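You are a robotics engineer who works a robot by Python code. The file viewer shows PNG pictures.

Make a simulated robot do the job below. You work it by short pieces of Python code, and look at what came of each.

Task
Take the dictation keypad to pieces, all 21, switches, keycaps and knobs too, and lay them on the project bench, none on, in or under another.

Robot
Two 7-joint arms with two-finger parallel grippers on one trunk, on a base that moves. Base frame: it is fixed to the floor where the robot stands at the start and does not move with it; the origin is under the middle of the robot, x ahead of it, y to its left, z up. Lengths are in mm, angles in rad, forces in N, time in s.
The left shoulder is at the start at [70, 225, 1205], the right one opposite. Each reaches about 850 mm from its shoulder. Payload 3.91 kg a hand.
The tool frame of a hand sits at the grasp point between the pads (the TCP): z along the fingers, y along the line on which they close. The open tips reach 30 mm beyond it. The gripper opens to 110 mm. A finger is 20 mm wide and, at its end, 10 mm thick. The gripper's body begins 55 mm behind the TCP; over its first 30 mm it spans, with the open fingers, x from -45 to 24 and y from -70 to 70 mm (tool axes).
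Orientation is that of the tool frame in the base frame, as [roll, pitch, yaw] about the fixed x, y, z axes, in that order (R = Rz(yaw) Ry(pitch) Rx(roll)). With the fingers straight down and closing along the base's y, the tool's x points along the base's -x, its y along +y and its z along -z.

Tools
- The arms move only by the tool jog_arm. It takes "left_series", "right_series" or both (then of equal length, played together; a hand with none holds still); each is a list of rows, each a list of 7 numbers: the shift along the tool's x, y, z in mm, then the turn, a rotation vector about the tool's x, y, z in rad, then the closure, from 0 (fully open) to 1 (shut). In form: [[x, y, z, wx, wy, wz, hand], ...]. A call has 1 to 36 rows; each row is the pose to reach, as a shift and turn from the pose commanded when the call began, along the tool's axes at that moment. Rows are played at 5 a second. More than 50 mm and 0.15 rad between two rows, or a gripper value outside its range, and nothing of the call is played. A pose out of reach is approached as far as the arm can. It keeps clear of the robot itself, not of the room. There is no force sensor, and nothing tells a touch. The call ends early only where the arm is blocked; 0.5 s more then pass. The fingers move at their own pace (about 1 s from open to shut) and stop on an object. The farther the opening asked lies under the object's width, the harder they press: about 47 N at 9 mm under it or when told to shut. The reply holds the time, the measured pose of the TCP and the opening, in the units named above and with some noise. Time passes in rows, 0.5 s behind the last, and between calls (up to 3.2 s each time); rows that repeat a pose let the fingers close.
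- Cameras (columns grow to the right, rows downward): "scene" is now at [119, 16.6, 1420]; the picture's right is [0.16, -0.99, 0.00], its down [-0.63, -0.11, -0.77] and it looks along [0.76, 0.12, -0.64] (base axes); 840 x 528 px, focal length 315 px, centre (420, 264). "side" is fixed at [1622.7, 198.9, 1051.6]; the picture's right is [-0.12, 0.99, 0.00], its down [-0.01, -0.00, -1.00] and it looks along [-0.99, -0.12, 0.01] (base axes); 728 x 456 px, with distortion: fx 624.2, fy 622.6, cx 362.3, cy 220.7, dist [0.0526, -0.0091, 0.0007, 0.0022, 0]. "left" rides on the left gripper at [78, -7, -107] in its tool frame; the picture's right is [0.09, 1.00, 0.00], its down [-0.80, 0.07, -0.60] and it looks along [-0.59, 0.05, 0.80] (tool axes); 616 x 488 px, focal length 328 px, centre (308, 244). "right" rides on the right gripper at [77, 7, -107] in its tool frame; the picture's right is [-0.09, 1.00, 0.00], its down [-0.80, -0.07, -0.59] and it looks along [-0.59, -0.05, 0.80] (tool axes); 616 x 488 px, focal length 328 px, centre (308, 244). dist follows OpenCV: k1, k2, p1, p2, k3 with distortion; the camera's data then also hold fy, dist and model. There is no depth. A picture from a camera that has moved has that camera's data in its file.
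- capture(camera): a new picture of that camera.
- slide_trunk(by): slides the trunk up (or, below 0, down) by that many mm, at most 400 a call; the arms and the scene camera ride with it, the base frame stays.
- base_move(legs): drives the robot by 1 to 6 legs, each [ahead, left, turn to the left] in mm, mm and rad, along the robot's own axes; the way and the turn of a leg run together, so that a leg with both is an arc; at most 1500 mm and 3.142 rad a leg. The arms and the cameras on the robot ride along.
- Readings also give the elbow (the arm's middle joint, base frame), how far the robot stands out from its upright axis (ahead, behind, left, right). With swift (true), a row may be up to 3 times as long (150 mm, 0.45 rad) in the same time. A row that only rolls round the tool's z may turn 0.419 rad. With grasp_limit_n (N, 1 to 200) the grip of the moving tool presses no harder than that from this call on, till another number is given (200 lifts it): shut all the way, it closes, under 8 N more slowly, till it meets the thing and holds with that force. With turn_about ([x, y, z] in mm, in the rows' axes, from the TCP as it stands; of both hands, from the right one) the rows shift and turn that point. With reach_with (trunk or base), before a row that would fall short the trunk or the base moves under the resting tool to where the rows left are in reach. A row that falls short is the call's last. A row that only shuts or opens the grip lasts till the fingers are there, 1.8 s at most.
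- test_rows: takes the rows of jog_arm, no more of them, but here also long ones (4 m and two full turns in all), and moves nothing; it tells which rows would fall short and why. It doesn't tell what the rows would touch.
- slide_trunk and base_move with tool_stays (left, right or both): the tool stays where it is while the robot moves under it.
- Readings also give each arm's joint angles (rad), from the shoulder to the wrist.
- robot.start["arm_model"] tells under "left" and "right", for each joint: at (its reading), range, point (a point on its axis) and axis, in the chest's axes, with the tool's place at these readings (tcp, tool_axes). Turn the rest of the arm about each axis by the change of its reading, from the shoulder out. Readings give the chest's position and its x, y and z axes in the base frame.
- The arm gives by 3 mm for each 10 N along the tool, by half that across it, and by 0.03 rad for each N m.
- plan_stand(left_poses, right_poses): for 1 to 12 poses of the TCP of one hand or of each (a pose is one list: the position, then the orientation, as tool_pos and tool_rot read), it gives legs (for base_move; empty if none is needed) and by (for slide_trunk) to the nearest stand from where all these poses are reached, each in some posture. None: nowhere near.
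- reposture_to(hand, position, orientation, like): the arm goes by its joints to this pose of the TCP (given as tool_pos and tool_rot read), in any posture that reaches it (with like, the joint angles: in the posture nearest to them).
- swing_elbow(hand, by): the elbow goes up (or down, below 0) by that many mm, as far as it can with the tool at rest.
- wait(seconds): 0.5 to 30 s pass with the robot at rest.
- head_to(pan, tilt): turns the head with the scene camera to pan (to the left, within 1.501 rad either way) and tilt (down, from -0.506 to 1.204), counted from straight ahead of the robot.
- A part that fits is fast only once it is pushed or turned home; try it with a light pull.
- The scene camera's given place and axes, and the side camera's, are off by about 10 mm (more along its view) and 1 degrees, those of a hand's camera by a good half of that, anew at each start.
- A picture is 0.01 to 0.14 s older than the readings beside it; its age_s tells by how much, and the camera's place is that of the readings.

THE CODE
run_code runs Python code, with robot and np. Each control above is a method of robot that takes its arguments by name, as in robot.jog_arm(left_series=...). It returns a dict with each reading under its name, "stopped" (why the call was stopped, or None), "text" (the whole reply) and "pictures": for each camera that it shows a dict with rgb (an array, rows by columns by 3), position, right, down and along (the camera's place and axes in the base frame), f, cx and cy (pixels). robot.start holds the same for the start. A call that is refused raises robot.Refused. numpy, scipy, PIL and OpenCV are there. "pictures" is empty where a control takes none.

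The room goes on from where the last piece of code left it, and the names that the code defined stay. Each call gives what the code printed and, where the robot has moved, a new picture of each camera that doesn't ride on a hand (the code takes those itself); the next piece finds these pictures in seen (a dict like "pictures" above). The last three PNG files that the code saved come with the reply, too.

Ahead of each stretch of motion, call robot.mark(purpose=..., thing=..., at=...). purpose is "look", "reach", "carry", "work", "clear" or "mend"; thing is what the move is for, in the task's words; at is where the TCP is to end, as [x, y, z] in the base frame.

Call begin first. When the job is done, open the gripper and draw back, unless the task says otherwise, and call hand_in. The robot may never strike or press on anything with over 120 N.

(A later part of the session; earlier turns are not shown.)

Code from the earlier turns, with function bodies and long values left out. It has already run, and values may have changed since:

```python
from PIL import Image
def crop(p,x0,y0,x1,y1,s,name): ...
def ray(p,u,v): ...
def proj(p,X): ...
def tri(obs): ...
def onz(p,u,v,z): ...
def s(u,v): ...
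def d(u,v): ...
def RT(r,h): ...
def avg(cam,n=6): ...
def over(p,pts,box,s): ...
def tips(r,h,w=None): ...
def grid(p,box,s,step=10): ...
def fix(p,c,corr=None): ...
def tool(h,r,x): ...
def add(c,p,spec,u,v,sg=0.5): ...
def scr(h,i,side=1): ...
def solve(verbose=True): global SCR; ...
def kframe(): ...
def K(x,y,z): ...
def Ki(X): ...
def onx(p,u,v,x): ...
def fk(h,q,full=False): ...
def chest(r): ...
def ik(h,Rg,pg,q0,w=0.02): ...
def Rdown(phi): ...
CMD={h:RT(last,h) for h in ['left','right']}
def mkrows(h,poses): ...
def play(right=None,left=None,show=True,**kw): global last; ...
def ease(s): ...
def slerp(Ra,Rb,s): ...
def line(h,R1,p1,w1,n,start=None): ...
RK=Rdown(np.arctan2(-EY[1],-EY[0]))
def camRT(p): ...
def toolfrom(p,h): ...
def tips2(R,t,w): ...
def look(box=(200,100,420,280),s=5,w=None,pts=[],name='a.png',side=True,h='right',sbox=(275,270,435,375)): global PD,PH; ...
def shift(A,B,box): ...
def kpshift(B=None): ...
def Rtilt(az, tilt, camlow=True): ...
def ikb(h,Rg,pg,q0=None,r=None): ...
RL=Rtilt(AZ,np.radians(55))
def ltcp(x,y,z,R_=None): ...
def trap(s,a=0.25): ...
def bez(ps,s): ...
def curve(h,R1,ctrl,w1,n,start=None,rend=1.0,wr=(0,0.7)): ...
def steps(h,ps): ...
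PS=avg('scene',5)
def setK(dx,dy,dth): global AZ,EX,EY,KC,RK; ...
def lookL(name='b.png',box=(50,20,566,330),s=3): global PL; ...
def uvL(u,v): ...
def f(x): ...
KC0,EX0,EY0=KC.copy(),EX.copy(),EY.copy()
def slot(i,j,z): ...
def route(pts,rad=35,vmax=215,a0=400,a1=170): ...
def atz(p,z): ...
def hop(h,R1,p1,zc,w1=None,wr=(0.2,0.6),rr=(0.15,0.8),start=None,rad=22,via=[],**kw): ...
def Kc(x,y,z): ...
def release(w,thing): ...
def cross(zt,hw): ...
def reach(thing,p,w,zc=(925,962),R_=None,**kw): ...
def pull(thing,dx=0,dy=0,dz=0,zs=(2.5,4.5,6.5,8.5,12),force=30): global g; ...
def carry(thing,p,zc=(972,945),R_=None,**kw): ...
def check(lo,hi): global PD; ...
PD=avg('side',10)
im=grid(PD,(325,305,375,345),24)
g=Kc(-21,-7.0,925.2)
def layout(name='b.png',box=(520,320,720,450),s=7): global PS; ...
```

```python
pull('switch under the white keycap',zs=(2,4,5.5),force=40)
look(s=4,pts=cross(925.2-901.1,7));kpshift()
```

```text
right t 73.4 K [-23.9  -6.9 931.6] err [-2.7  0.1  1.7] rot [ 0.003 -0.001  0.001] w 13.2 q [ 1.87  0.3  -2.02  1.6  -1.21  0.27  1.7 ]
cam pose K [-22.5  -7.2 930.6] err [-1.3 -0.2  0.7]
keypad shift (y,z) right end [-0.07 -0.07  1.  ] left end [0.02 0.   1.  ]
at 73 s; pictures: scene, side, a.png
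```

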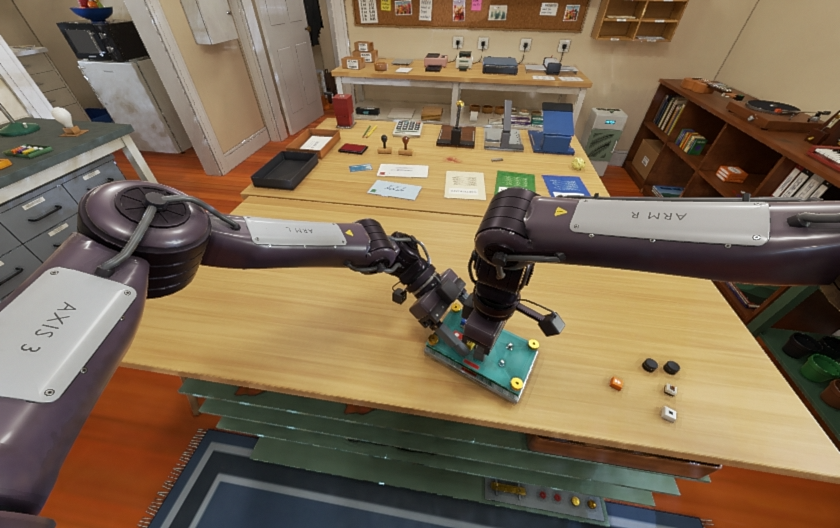

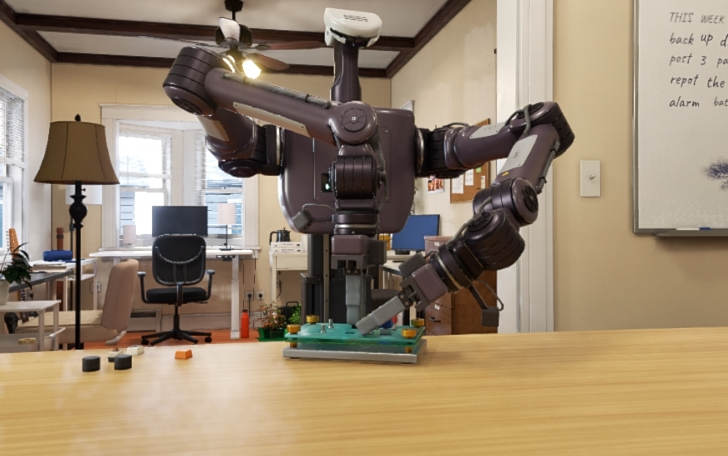

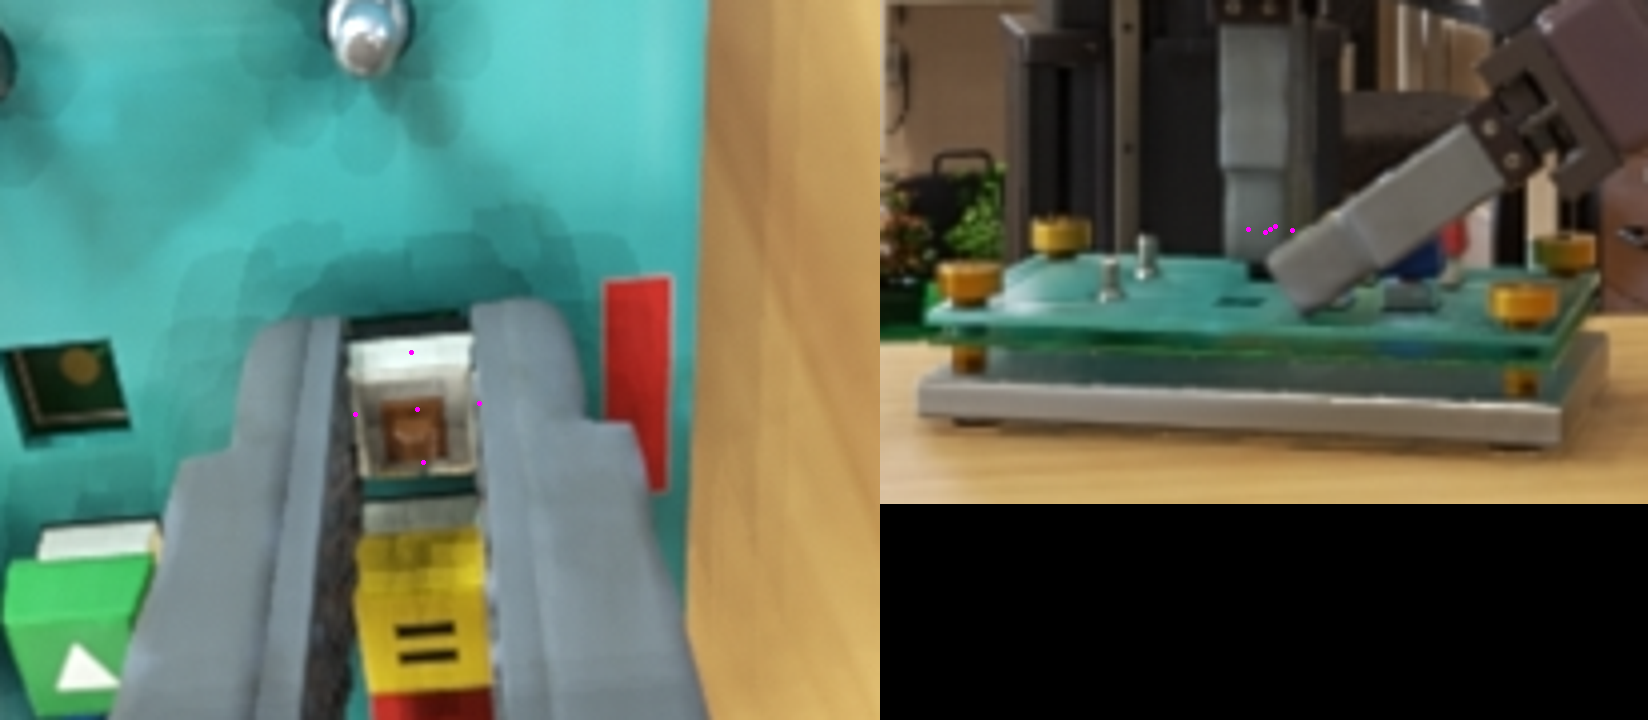

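```python
tgt=slot(1,4,896.0)
Rp=hop('right',RK,tgt,(970,945));n=len(Rp)
c0=Ki(CMD['left'][1]+RL@np.array([10,0,30]));print(c0,n)
lp=route([K(*c0),K(0,c0[1]+3,923),K(-0.5,78,923),K(-0.5,77.5,912)],rad=14,a0=200,a1=120);print(len(lp))
Lp=[(RL,CMD['left'][1],74)]*2+[(RL,p-RL@np.array([10,0,30]),74 if i<2 else 30) for i,p in enumerate(lp)]
Lp+= [Lp[-1]]*(n-len(Lp));assert len(Lp)==n
robot.mark(purpose='carry',thing='switch',at=tgt.tolist())
play(right=Rp,left=Lp)
lookL();grid(avg('side',3),(60,230,560,390),3).save('a.png')
```

```text
[  0.5  22.5 887.7] 14
8
right t 76.7 K [  98.7 -284.6  896.6] err [-0.3 -0.6  0.6] rot [ 0.001 -0.001 -0.001] w 13.2 q [ 1.94  0.98 -2.25  1.61 -1.19  0.18  1.  ]
left t 76.7 K [  0.2  95.4 936. ] err [ 0.6 -0.9 -1.4] rot [0.004 0.001 0.   ] w 29.9 q [ 1.7   0.4  -2.25  1.17 -0.18  1.12  1.02]
left contact pt [  0.7  76.2 910.8]
at 77 s; pictures: scene, side, b.png, a.png
```

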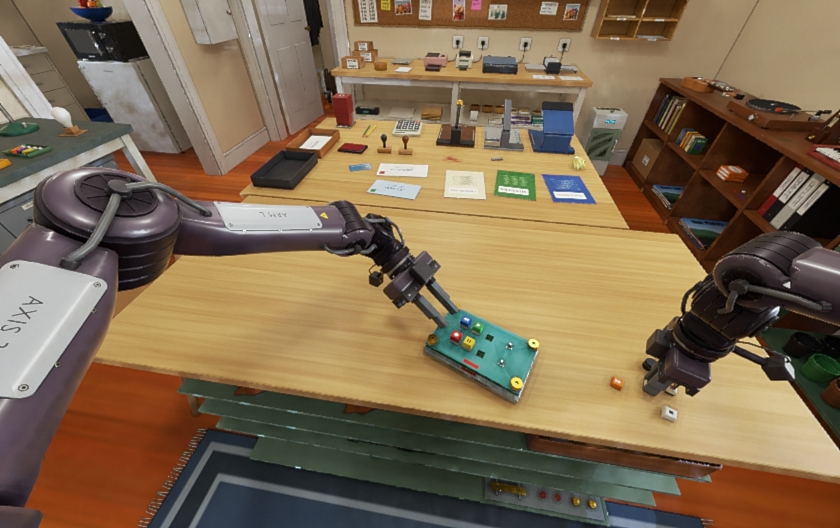

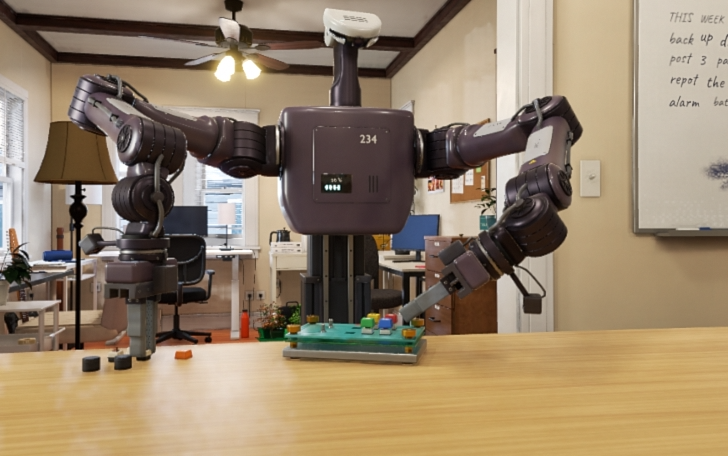

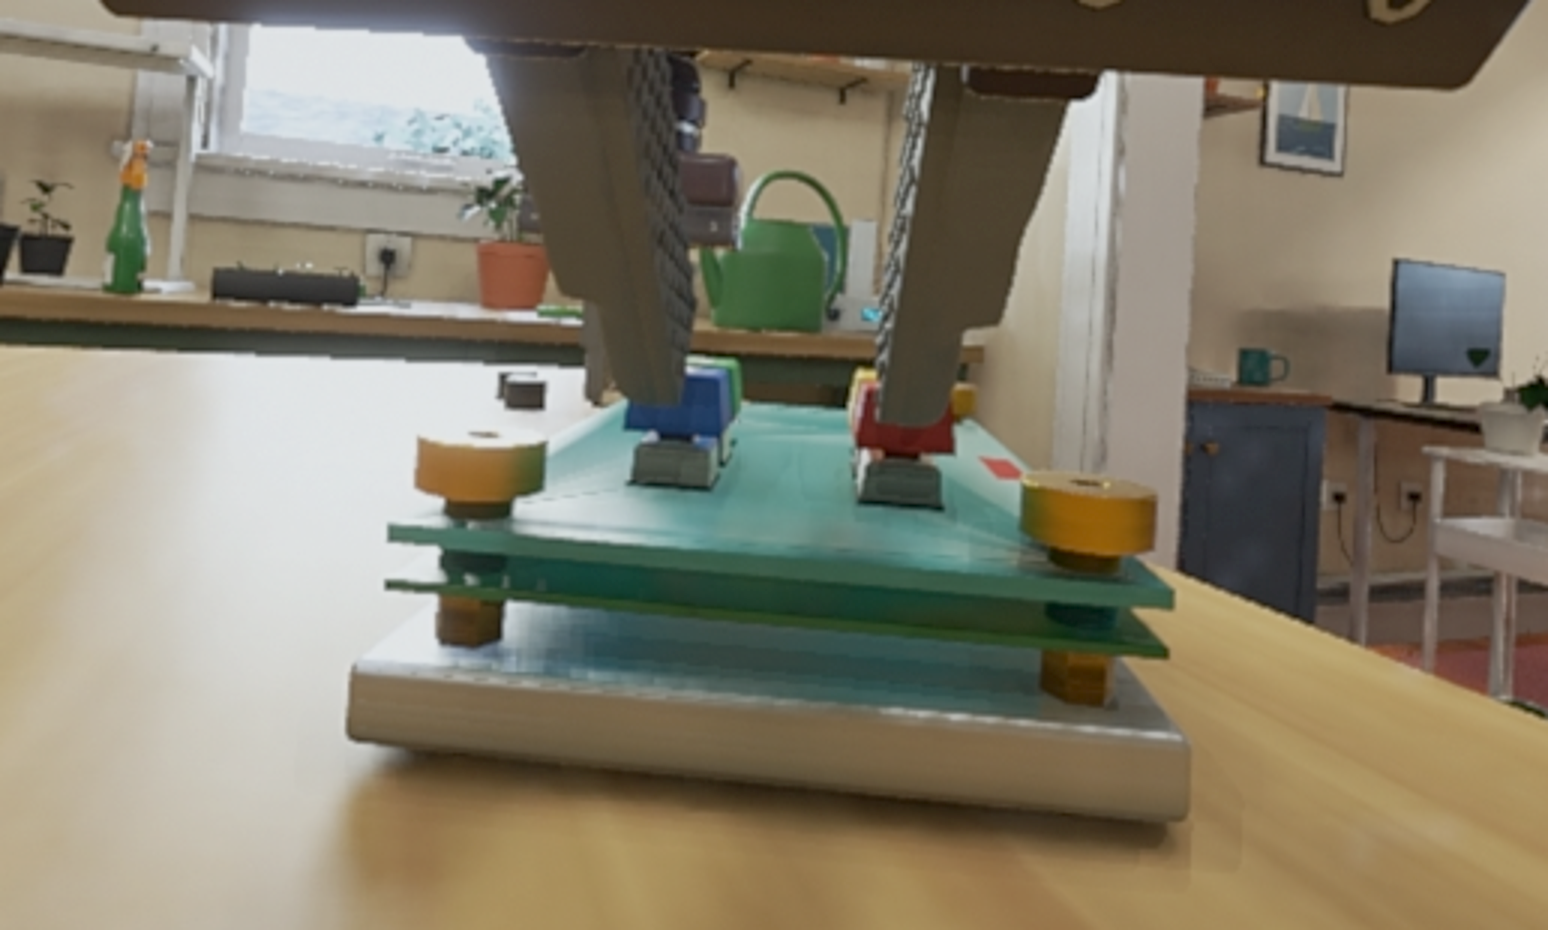

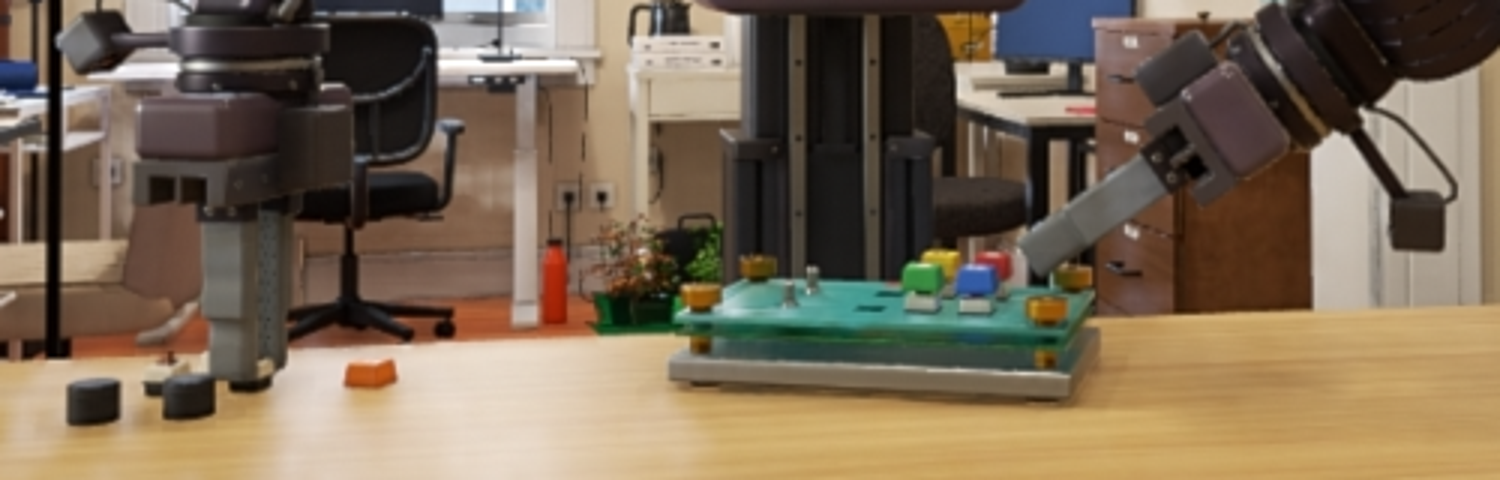

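```python
release(28,'switch')
BIAS=np.array([0.0,0,0.8])
g=Kc(-21,19.5,933.6)
Rp=hop('right',RK,g,(935,970),a1=130);n=len(Rp)
Lp=line('left',RL,ltcp(-0.5,76.5,896),30,4)+[(RL,ltcp(-0.5,76.2,892),30),(RL,ltcp(-0.5,75.6,889.5),30),(RL,ltcp(-0.5,75.3,888.2),30)]
Lp+=[Lp[-1]]*(n-len(Lp))
robot.mark(purpose='reach',thing='yellow keycap',at=g.tolist())
play(right=Rp,left=Lp)
look(s=4,pts=cross(933.5-914.5,7));kpshift();lookL()
```

```text
right t 81.5 K [-22.4  22.  933. ] err [-1.4  2.5  0.2] rot [ 0.001 -0.003 -0.001] w 28.2 q [ 1.89  0.19 -2.06  1.5  -1.17  0.34  1.72]
left t 81.5 K [ -0.1  93.5 919.7] err [ 0.3 -0.6  6.1] rot [-0.007 -0.001 -0.004] w 29.9 q [ 1.64  0.38 -2.25  1.13 -0.17  1.12  1.  ]
cam pose K [-21.8  21.9 933. ] err [-0.8  2.4  0.2]
keypad shift (y,z) right end [-0.07 -0.02  1.  ] left end [-0.42  0.03  0.97]
left contact pt [  0.9  73.7 894.4]
at 81 s; pictures: scene, side, a.png, b.png
```

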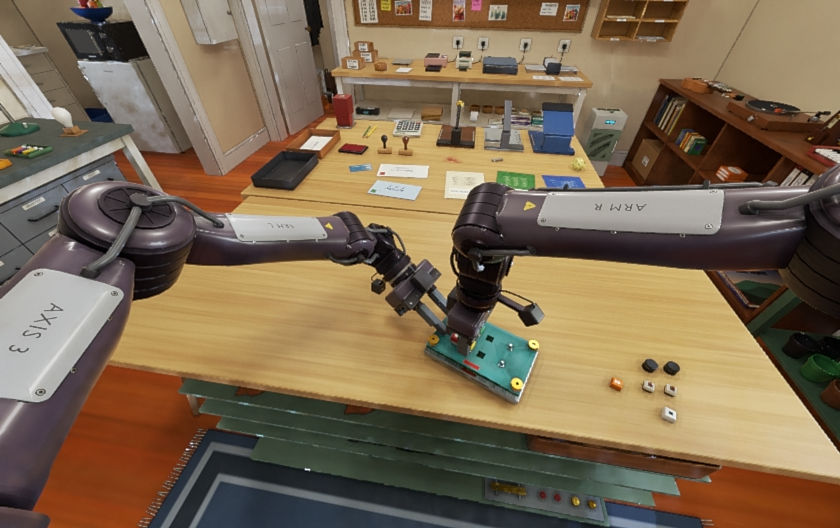

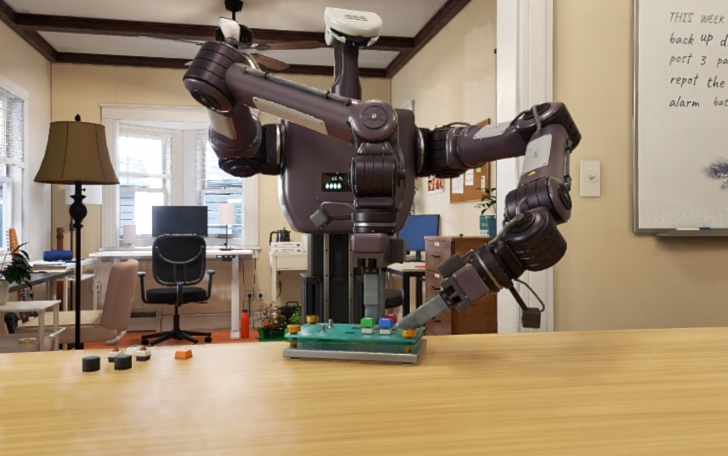

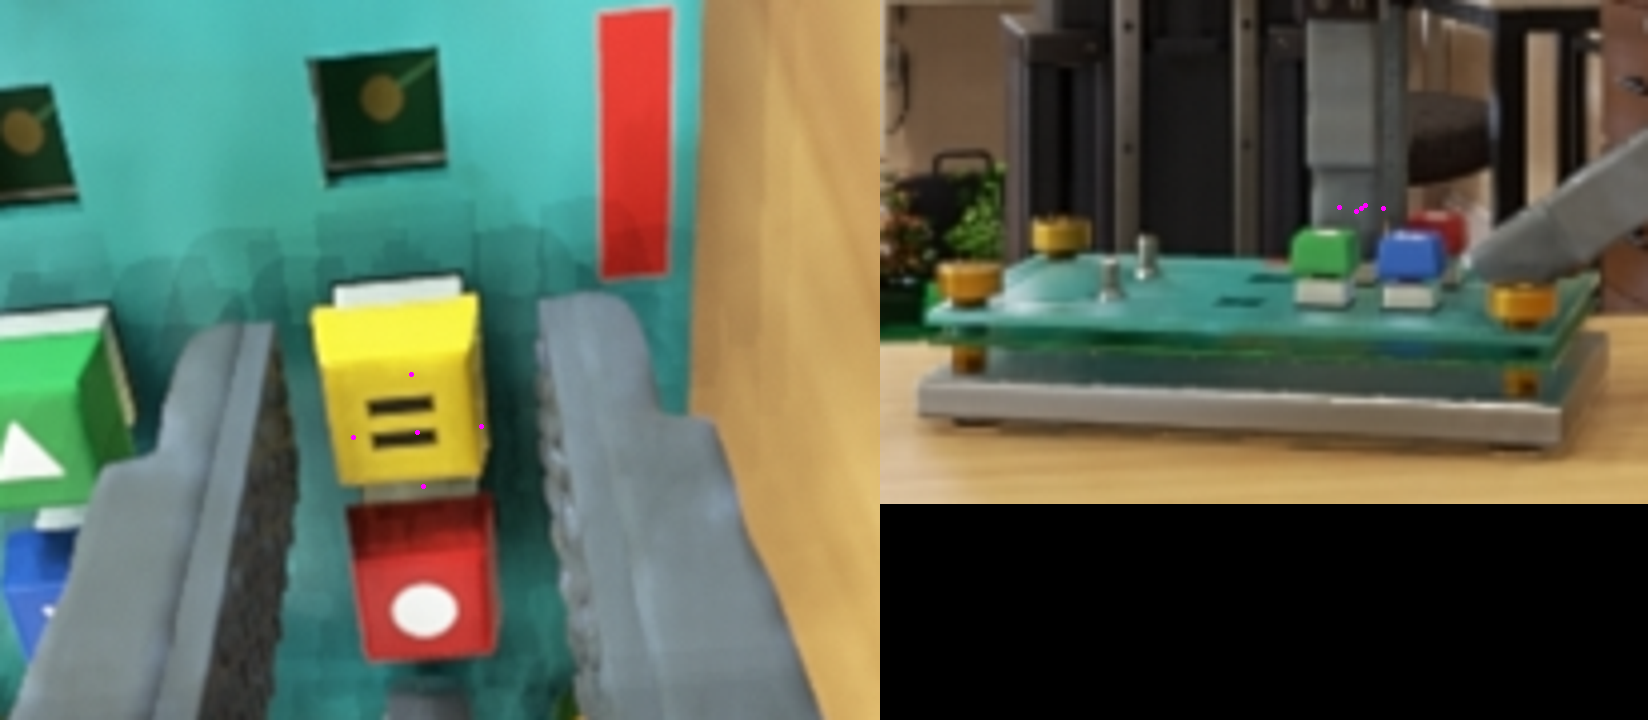

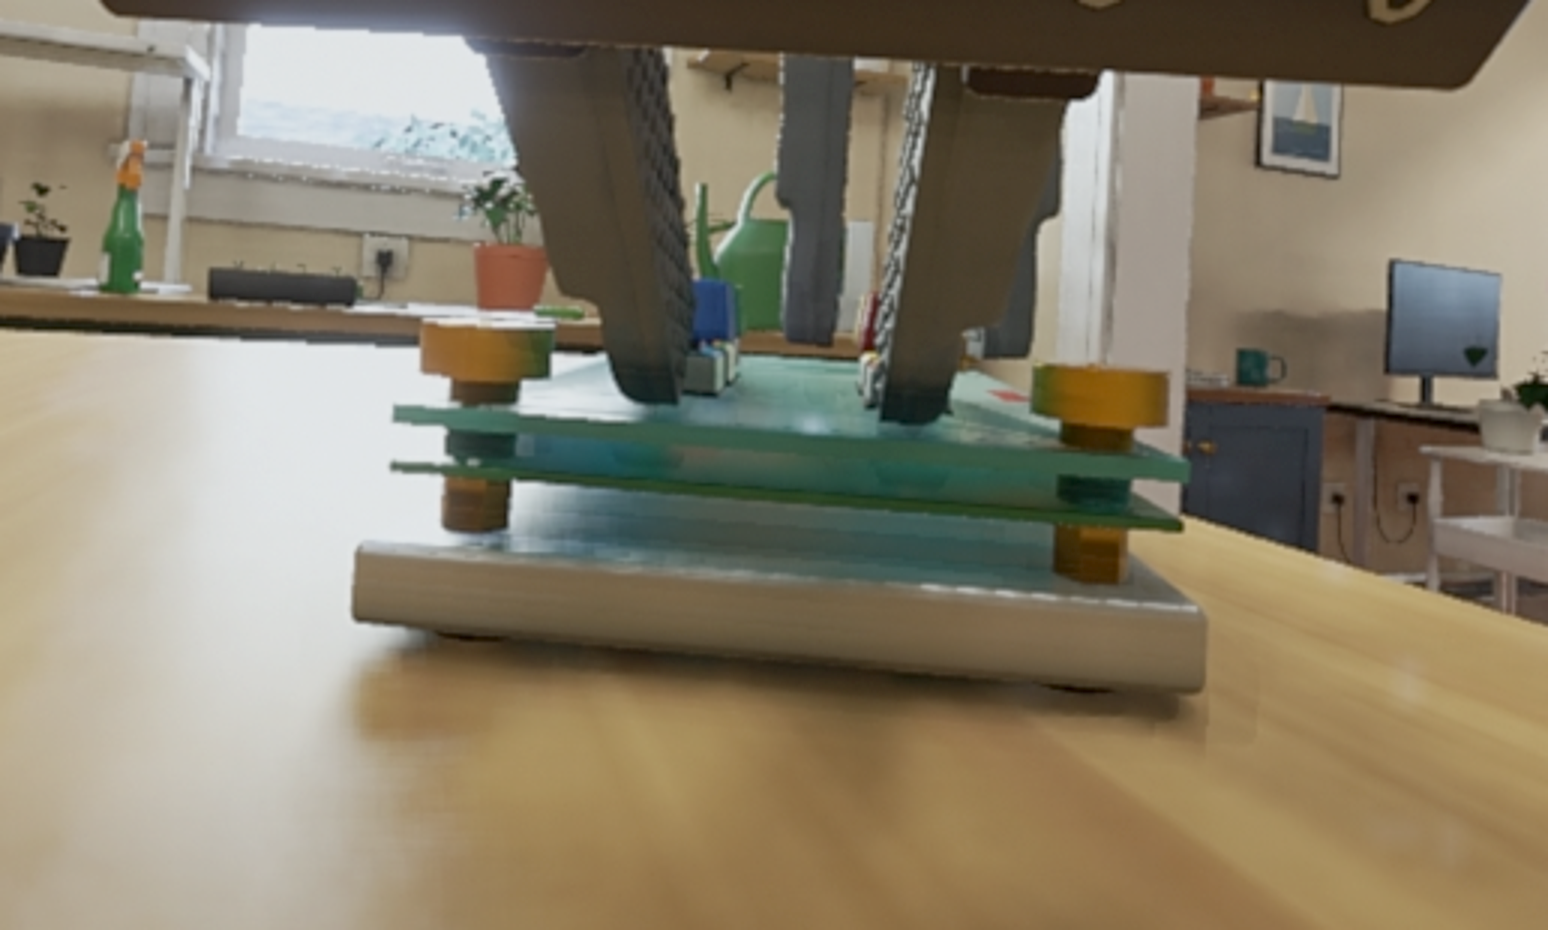

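```python
D0=avg('side',6)
def slotfree(i,j):
    global PS
    PS=avg('scene',2);q=fix(PS,'scene');bad=0
    for dx in range(-28,29,4):
        for dy in range(-14,15,4):
            u,v=proj(q,slot(i,j,864)+EX0*dx+EY0*dy);c=PS['rgb'][int(v),int(u)].astype(float)
            if not(c[0]>135 and 0.74<c[1]/c[0]<0.93 and 0.36<c[2]/c[0]<0.76):bad+=1
    print('slot',i,j,'odd pixels',bad);return bad
CAPZ=(2,4,6,9,13)
assert slotfree(0,4)<4
pull('yellow keycap',dx=1.0,zs=CAPZ);check(16,18)
look(s=4,name='c.png')
carry('yellow keycap',slot(0,4,890.0),zc=(968,940))
release(28,'yellow keycap')
BIAS=np.array([-0.3,0.5,0.6])
g=Kc(21,19.5,933.6)
reach('green keycap',g,28,zc=(930,970),a1=130)
look(s=4,pts=cross(933.5-914.5,7));kpshift()
```

```text
slot 0 4 odd pixels 0
right t 84.9 K [-20.7  21.7 947. ] err [-0.7  2.2  1.2] rot [-0.001 -0.    -0.001] w 16.8 q [ 1.91  0.2  -2.05  1.5  -1.19  0.36  1.71]
w 16.8 keypad [ 0.01 -0.    1.  ] [-0.03  0.01  1.  ]
cam pose K [-19.6  21.4 947. ] err [0.4 1.9 1.2]
right t 88.4 K [  50.3 -283.7  890.1] err [1.3 0.3 0.1] rot [ 0.001 -0.001 -0.001] w 16.8 q [ 1.96  1.07 -2.26  1.81 -1.2   0.09  1.1 ]
right t 93.1 K [ 21.4  19.5 935. ] err [0.1 0.5 2. ] rot [-0.001  0.002 -0.001] w 27.9 q [ 1.85  0.18 -2.06  1.34 -1.2   0.37  1.57]
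cam pose K [ 20.3  19.2 934.5] err [-1.   0.2  1.5]
keypad shift (y,z) right end [ 0.01 -0.04  1.  ] left end [-0.13  0.04  1.  ]
at 93 s; pictures: scene, side, c.png, a.png
```

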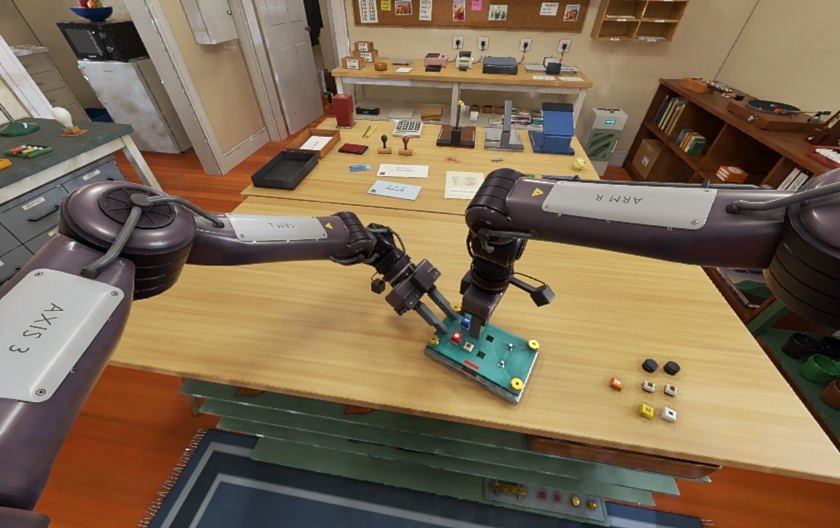

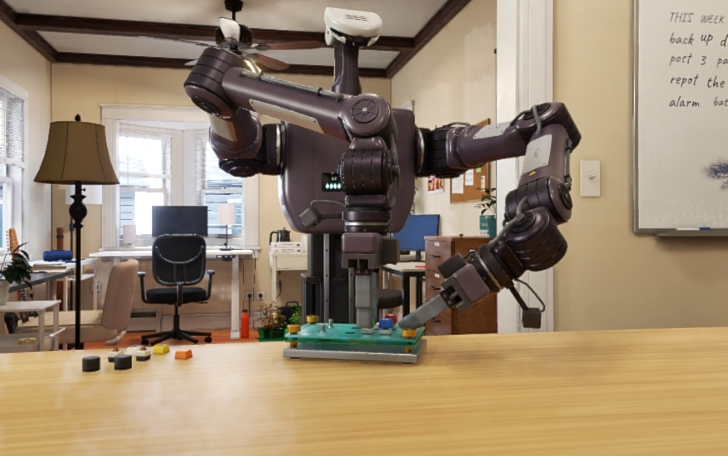

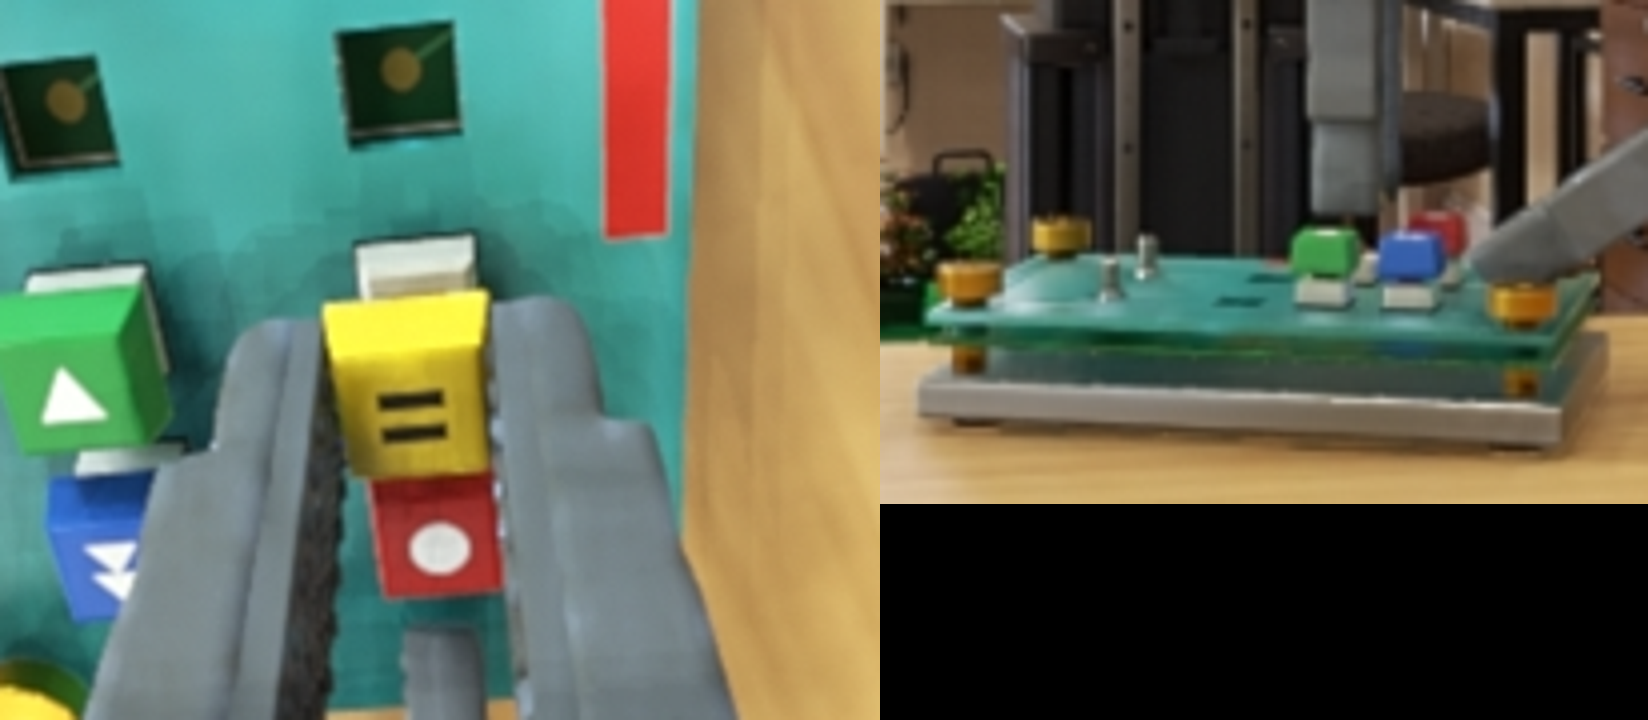

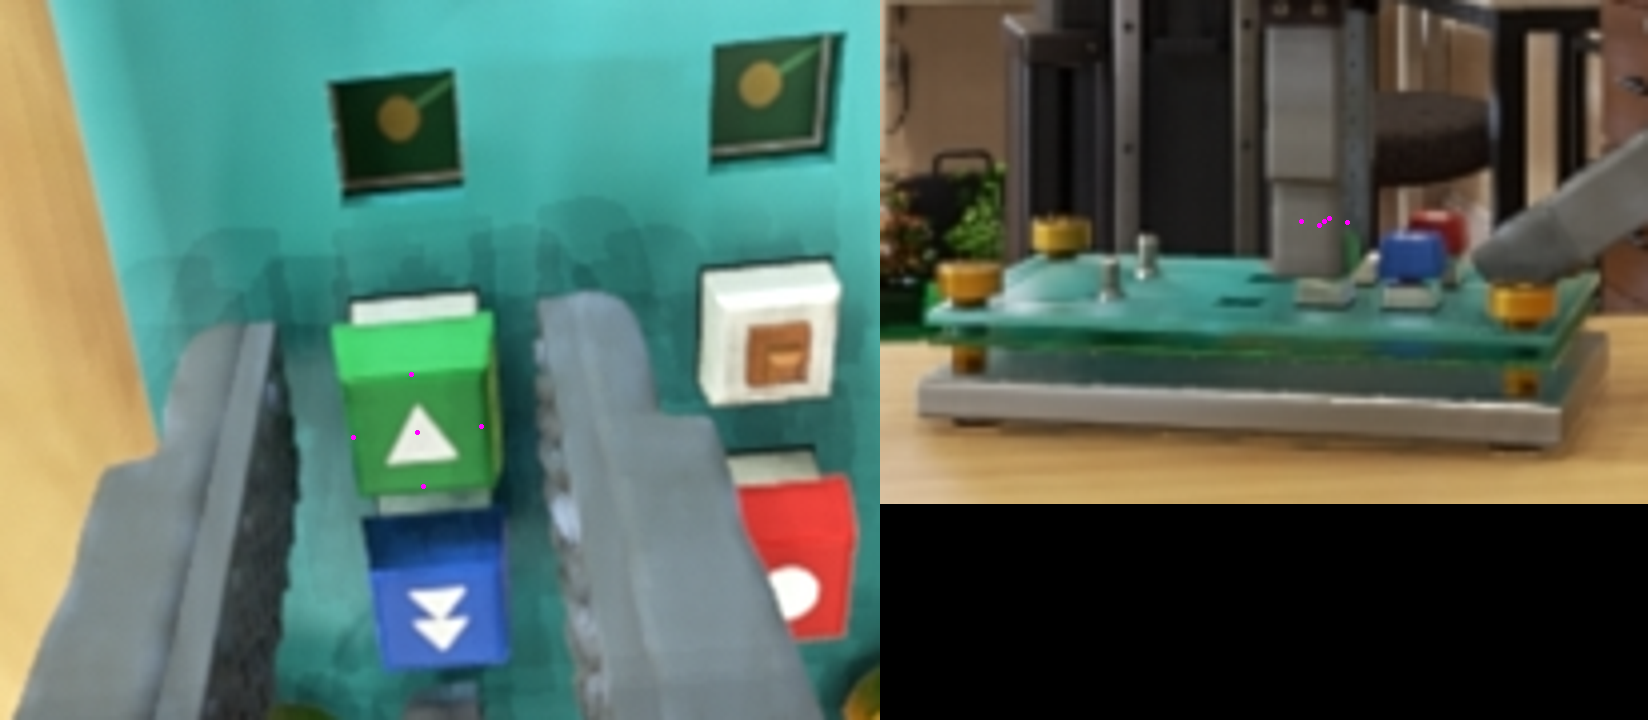

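```python
pull('green keycap',zs=CAPZ);check(16,18)
look(s=4,name='c.png')
carry('green keycap',slot(0,3,890.2)-EX0*4,zc=(968,940))
release(28,'green keycap')
BIAS=np.array([-0.4,0.8,0.8])
g=Kc(-21,45,933.6)
reach('red keycap',g,28,zc=(930,970),a1=130)
look(s=4,pts=cross(933.5-914.5,7));kpshift()
```

```text
right t 95.3 K [ 20.8  19.7 947.4] err [-0.5  0.7  1.4] rot [ 0.001 -0.004  0.003] w 17.0 q [ 1.87  0.19 -2.05  1.35 -1.22  0.37  1.57]
w 17.0 keypad [ 0.04 -0.04  1.  ] [-0.1   0.04  1.  ]
cam pose K [ 21.1  19.8 947.2] err [-0.2  0.8  1.2]
right t 98.9 K [  27.4 -248.2  893. ] err [-1.6 -0.2  2.8] rot [ 0.003 -0.004  0.003] w 17.0 q [ 1.96  1.   -2.24  1.88 -1.18  0.08  1.24]
right t 103.5 K [-20.8  46.1 933.1] err [-0.2  1.9  0.3] rot [ 0.001 -0.004  0.003] w 27.8 q [ 1.86  0.12 -2.04  1.41 -1.19  0.35  1.7 ]
cam pose K [-22.8  44.7 932.5] err [-2.2  0.5 -0.3]
keypad shift (y,z) right end [0.02 0.02 1.  ] left end [ 0.21 -0.01  0.99]
at 104 s; pictures: scene, side, c.png, a.png
```

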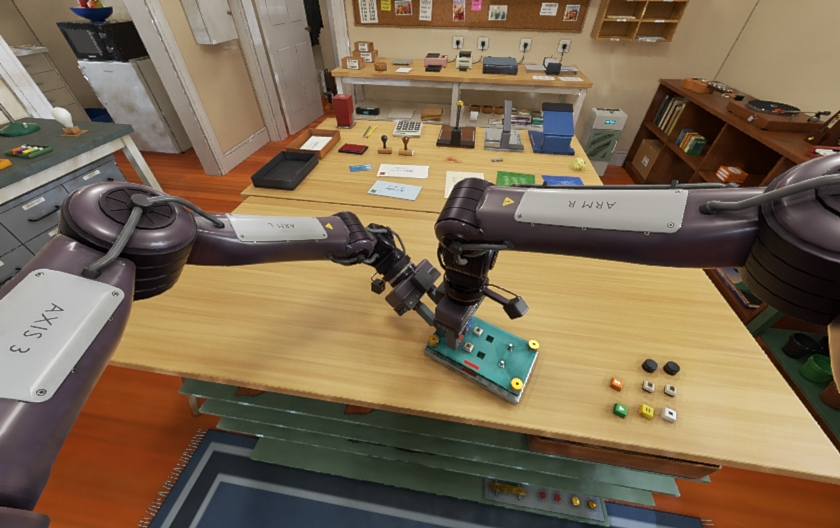

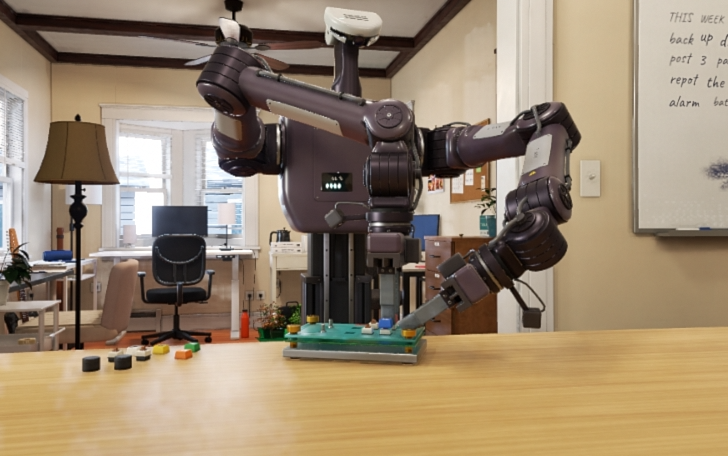

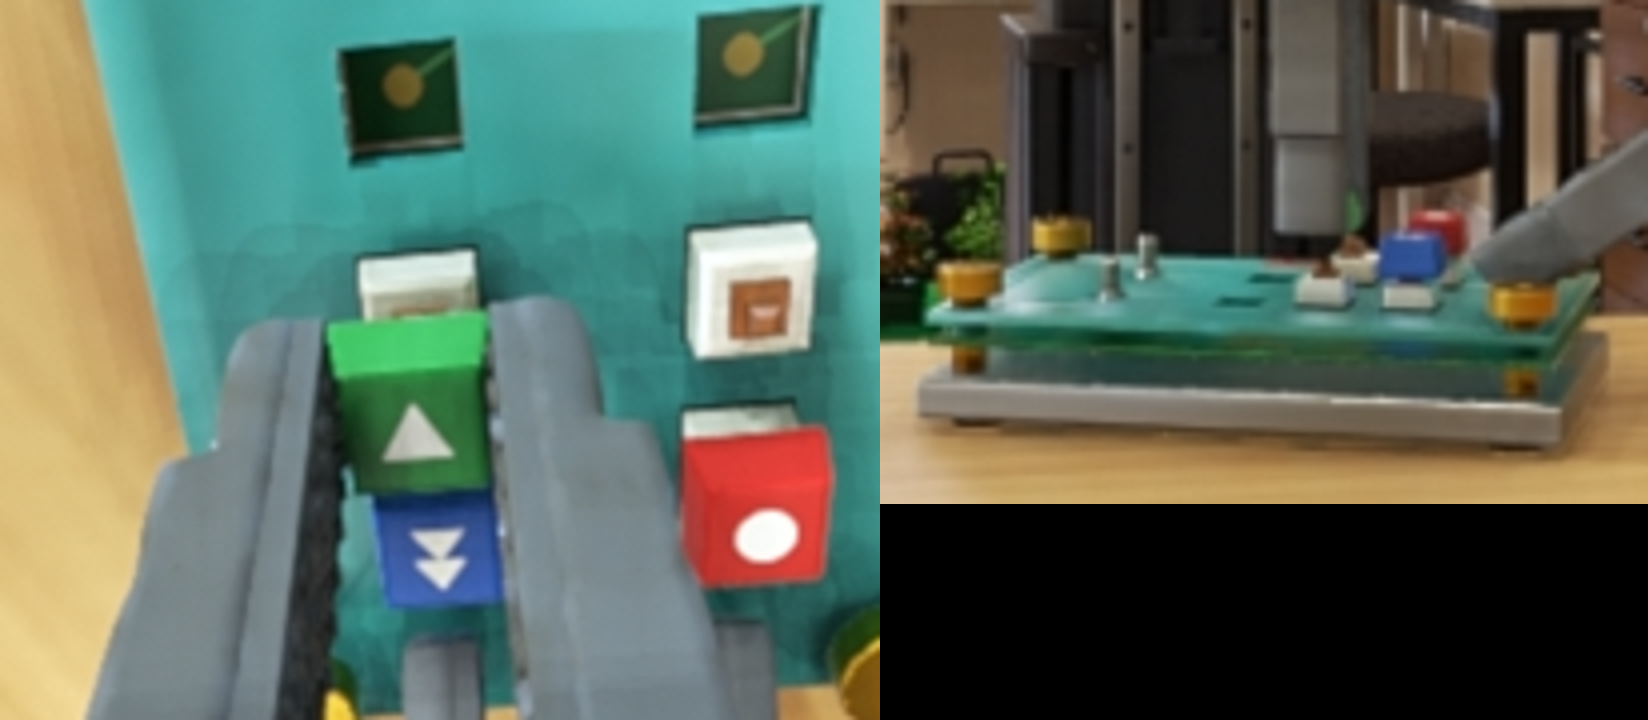

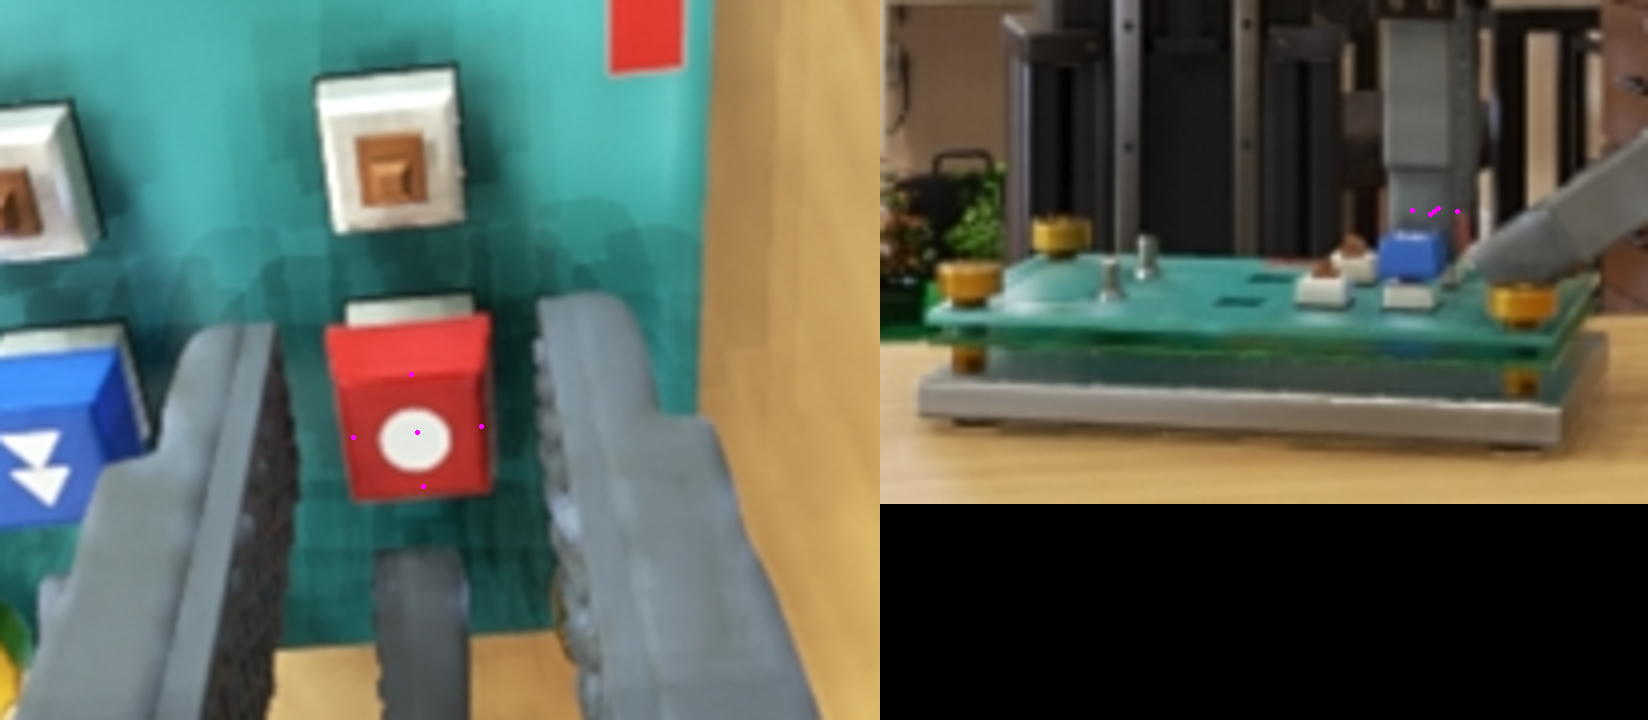

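```python
assert slotfree(0,2)<4
pull('red keycap',zs=CAPZ);check(16,18)
look(s=4,name='c.png')
carry('red keycap',slot(0,2,890.2)-EX0*2,zc=(968,940))
release(28,'red keycap')
g=Kc(21,45,933.6)
reach('blue keycap',g,28,zc=(930,970),a1=130)
look(s=4,pts=cross(933.5-914.5,7));kpshift()
```

```text
slot 0 2 odd pixels 0
right t 105.6 K [-21.1  44.8 946.5] err [-0.5  0.6  0.7] rot [ 0.001 -0.004  0.003] w 16.9 q [ 1.88  0.13 -2.02  1.41 -1.21  0.36  1.69]
w 16.9 keypad [0.01 0.   1.  ] [ 0.24 -0.    0.99]
cam pose K [-21.2  45.8 946.1] err [-0.6  1.6  0.3]
right t 109.1 K [  13.6 -211.6  890.5] err [-1.4  0.4  0.3] rot [ 0.001 -0.004  0.003] w 16.9 q [ 1.93  0.9  -2.22  1.9  -1.16  0.09  1.36]
right t 113.5 K [ 19.6  45.  934.4] err [-1.8  0.8  1.6] rot [-0.    -0.004  0.003] w 28.2 q [ 1.82  0.11 -2.04  1.23 -1.23  0.37  1.54]
cam pose K [ 22.   43.6 933.5] err [ 0.6 -0.6  0.7]
keypad shift (y,z) right end [ 0.02 -0.01  1.  ] left end [0.   0.01 0.99]
at 114 s; pictures: scene, side, c.png, a.png
```

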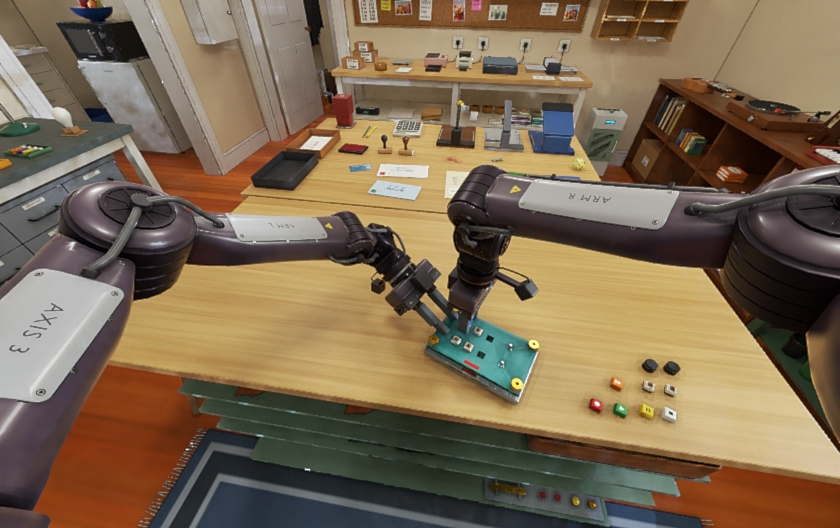

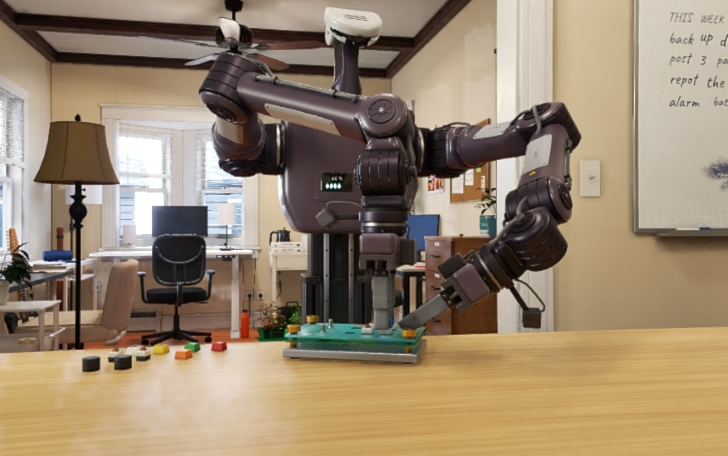

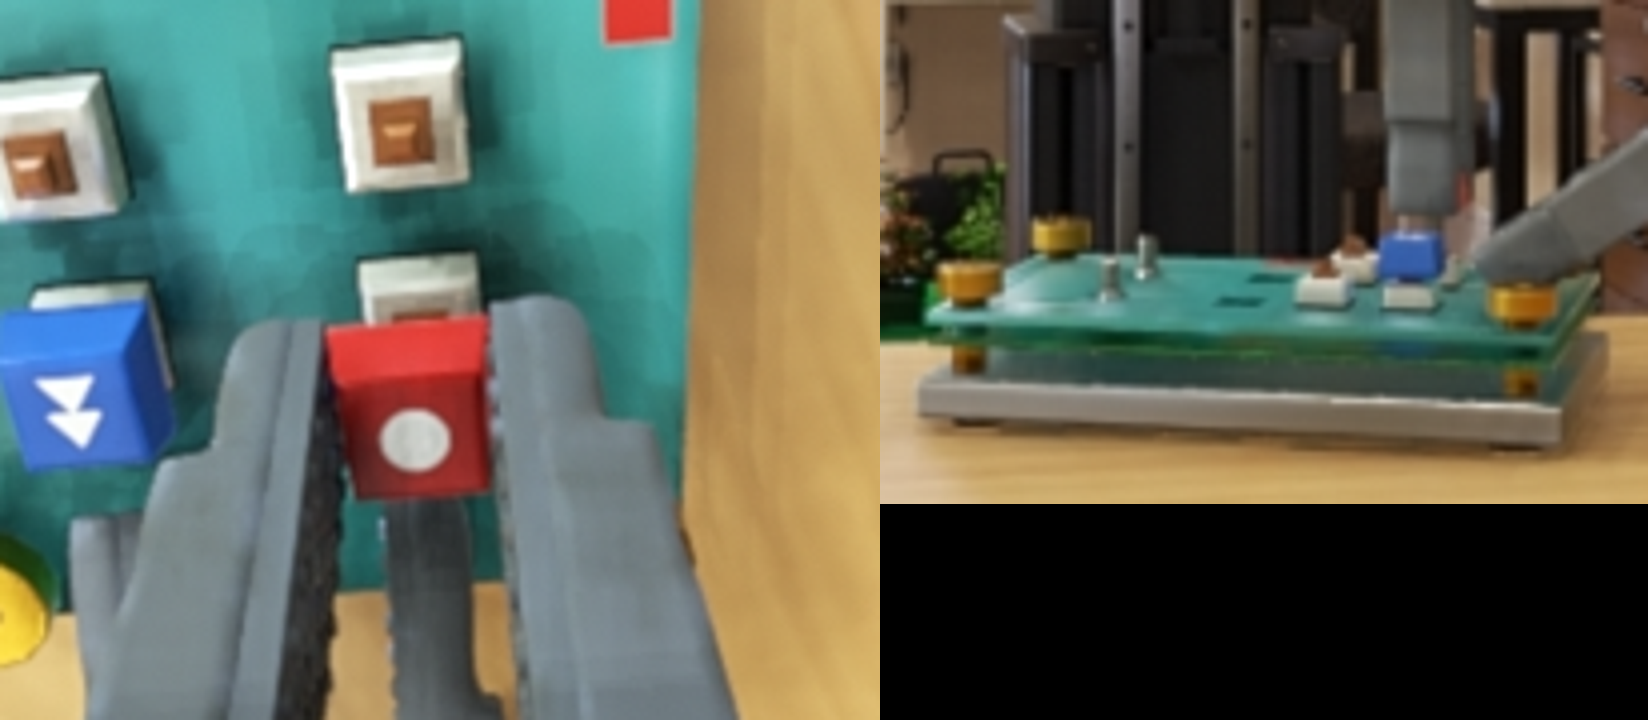

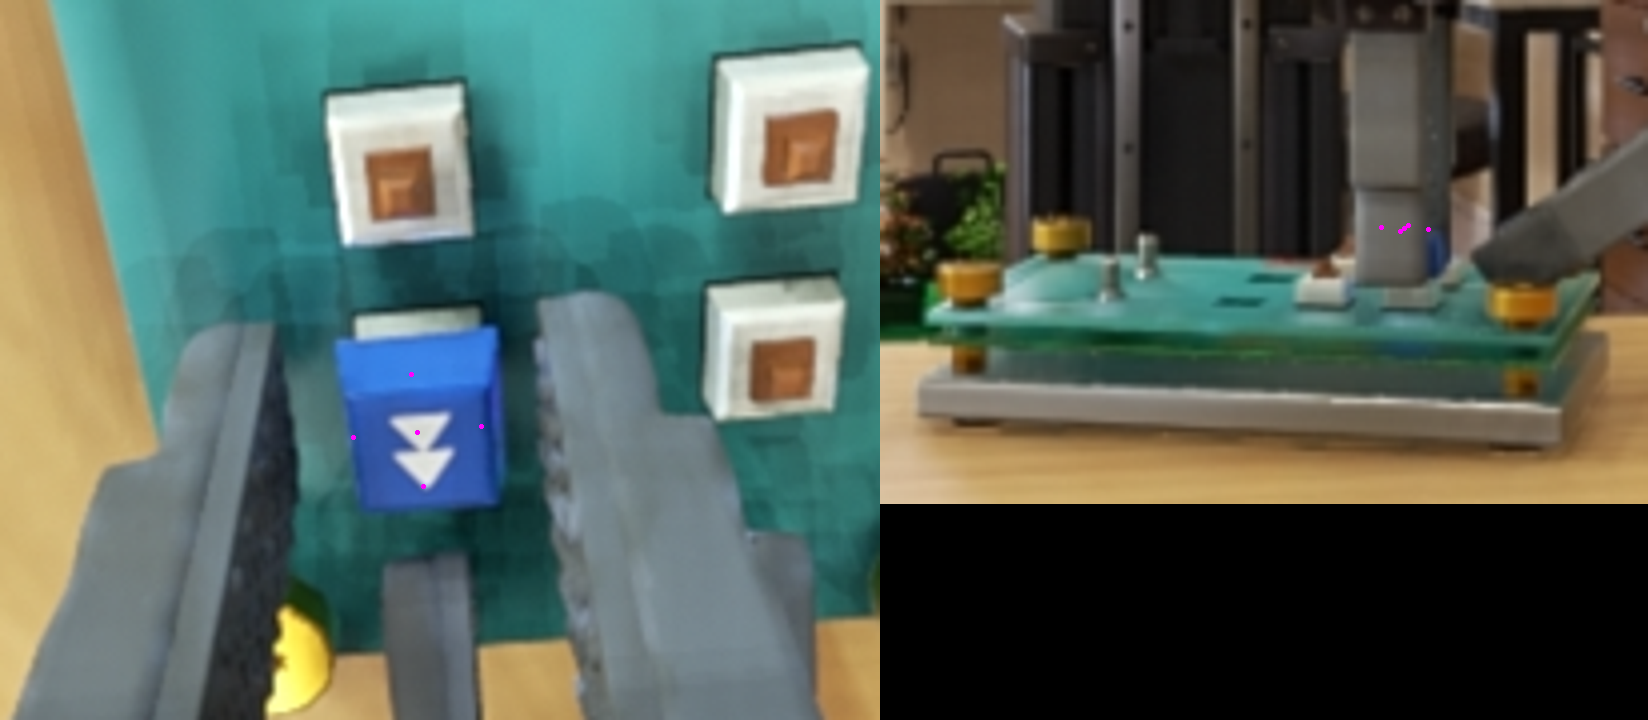

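```python
assert slotfree(0,1)<4
pull('blue keycap',zs=CAPZ);check(16,18)
look(s=4,name='c.png')
carry('blue keycap',slot(0,1,890.2),zc=(968,940))
release(25,'blue keycap')
BIAS=np.array([-0.4,0.6,0.8])
g=Kc(-21,19.7,925.3)
reach('switch under the yellow keycap',g,25,zc=(935,962),a1=130)
look(s=4,pts=cross(925.2-901.1,7));kpshift()
```

```text
slot 0 1 odd pixels 0
right t 116.3 K [ 20.7  44.5 946.1] err [-0.7  0.3  0.3] rot [-0.001 -0.002  0.003] w 17.0 q [ 1.84  0.11 -2.02  1.23 -1.26  0.39  1.53]
w 17.0 keypad [ 0.   -0.02  1.  ] [-0.03  0.    0.99]
cam pose K [ 20.7  45.4 945.6] err [-0.7  1.2 -0.2]
right t 119.5 K [   0.7 -174.7  889.8] err [-0.3  1.3 -0.4] rot [-0.    -0.003  0.003] w 17.0 q [ 1.89  0.8  -2.17  1.89 -1.16  0.09  1.46]
right t 123.6 K [-23.   19.1 926. ] err [-2.4  0.   1.5] rot [-0.    -0.003  0.003] w 24.6 q [ 1.82  0.22 -1.99  1.48 -1.23  0.27  1.67]
cam pose K [-21.   21.8 926.8] err [-0.4  2.7  2.3]
keypad shift (y,z) right end [-0.01 -0.03  1.  ] left end [-0.03 -0.02  1.  ]
at 124 s; pictures: scene, side, c.png, a.png
```

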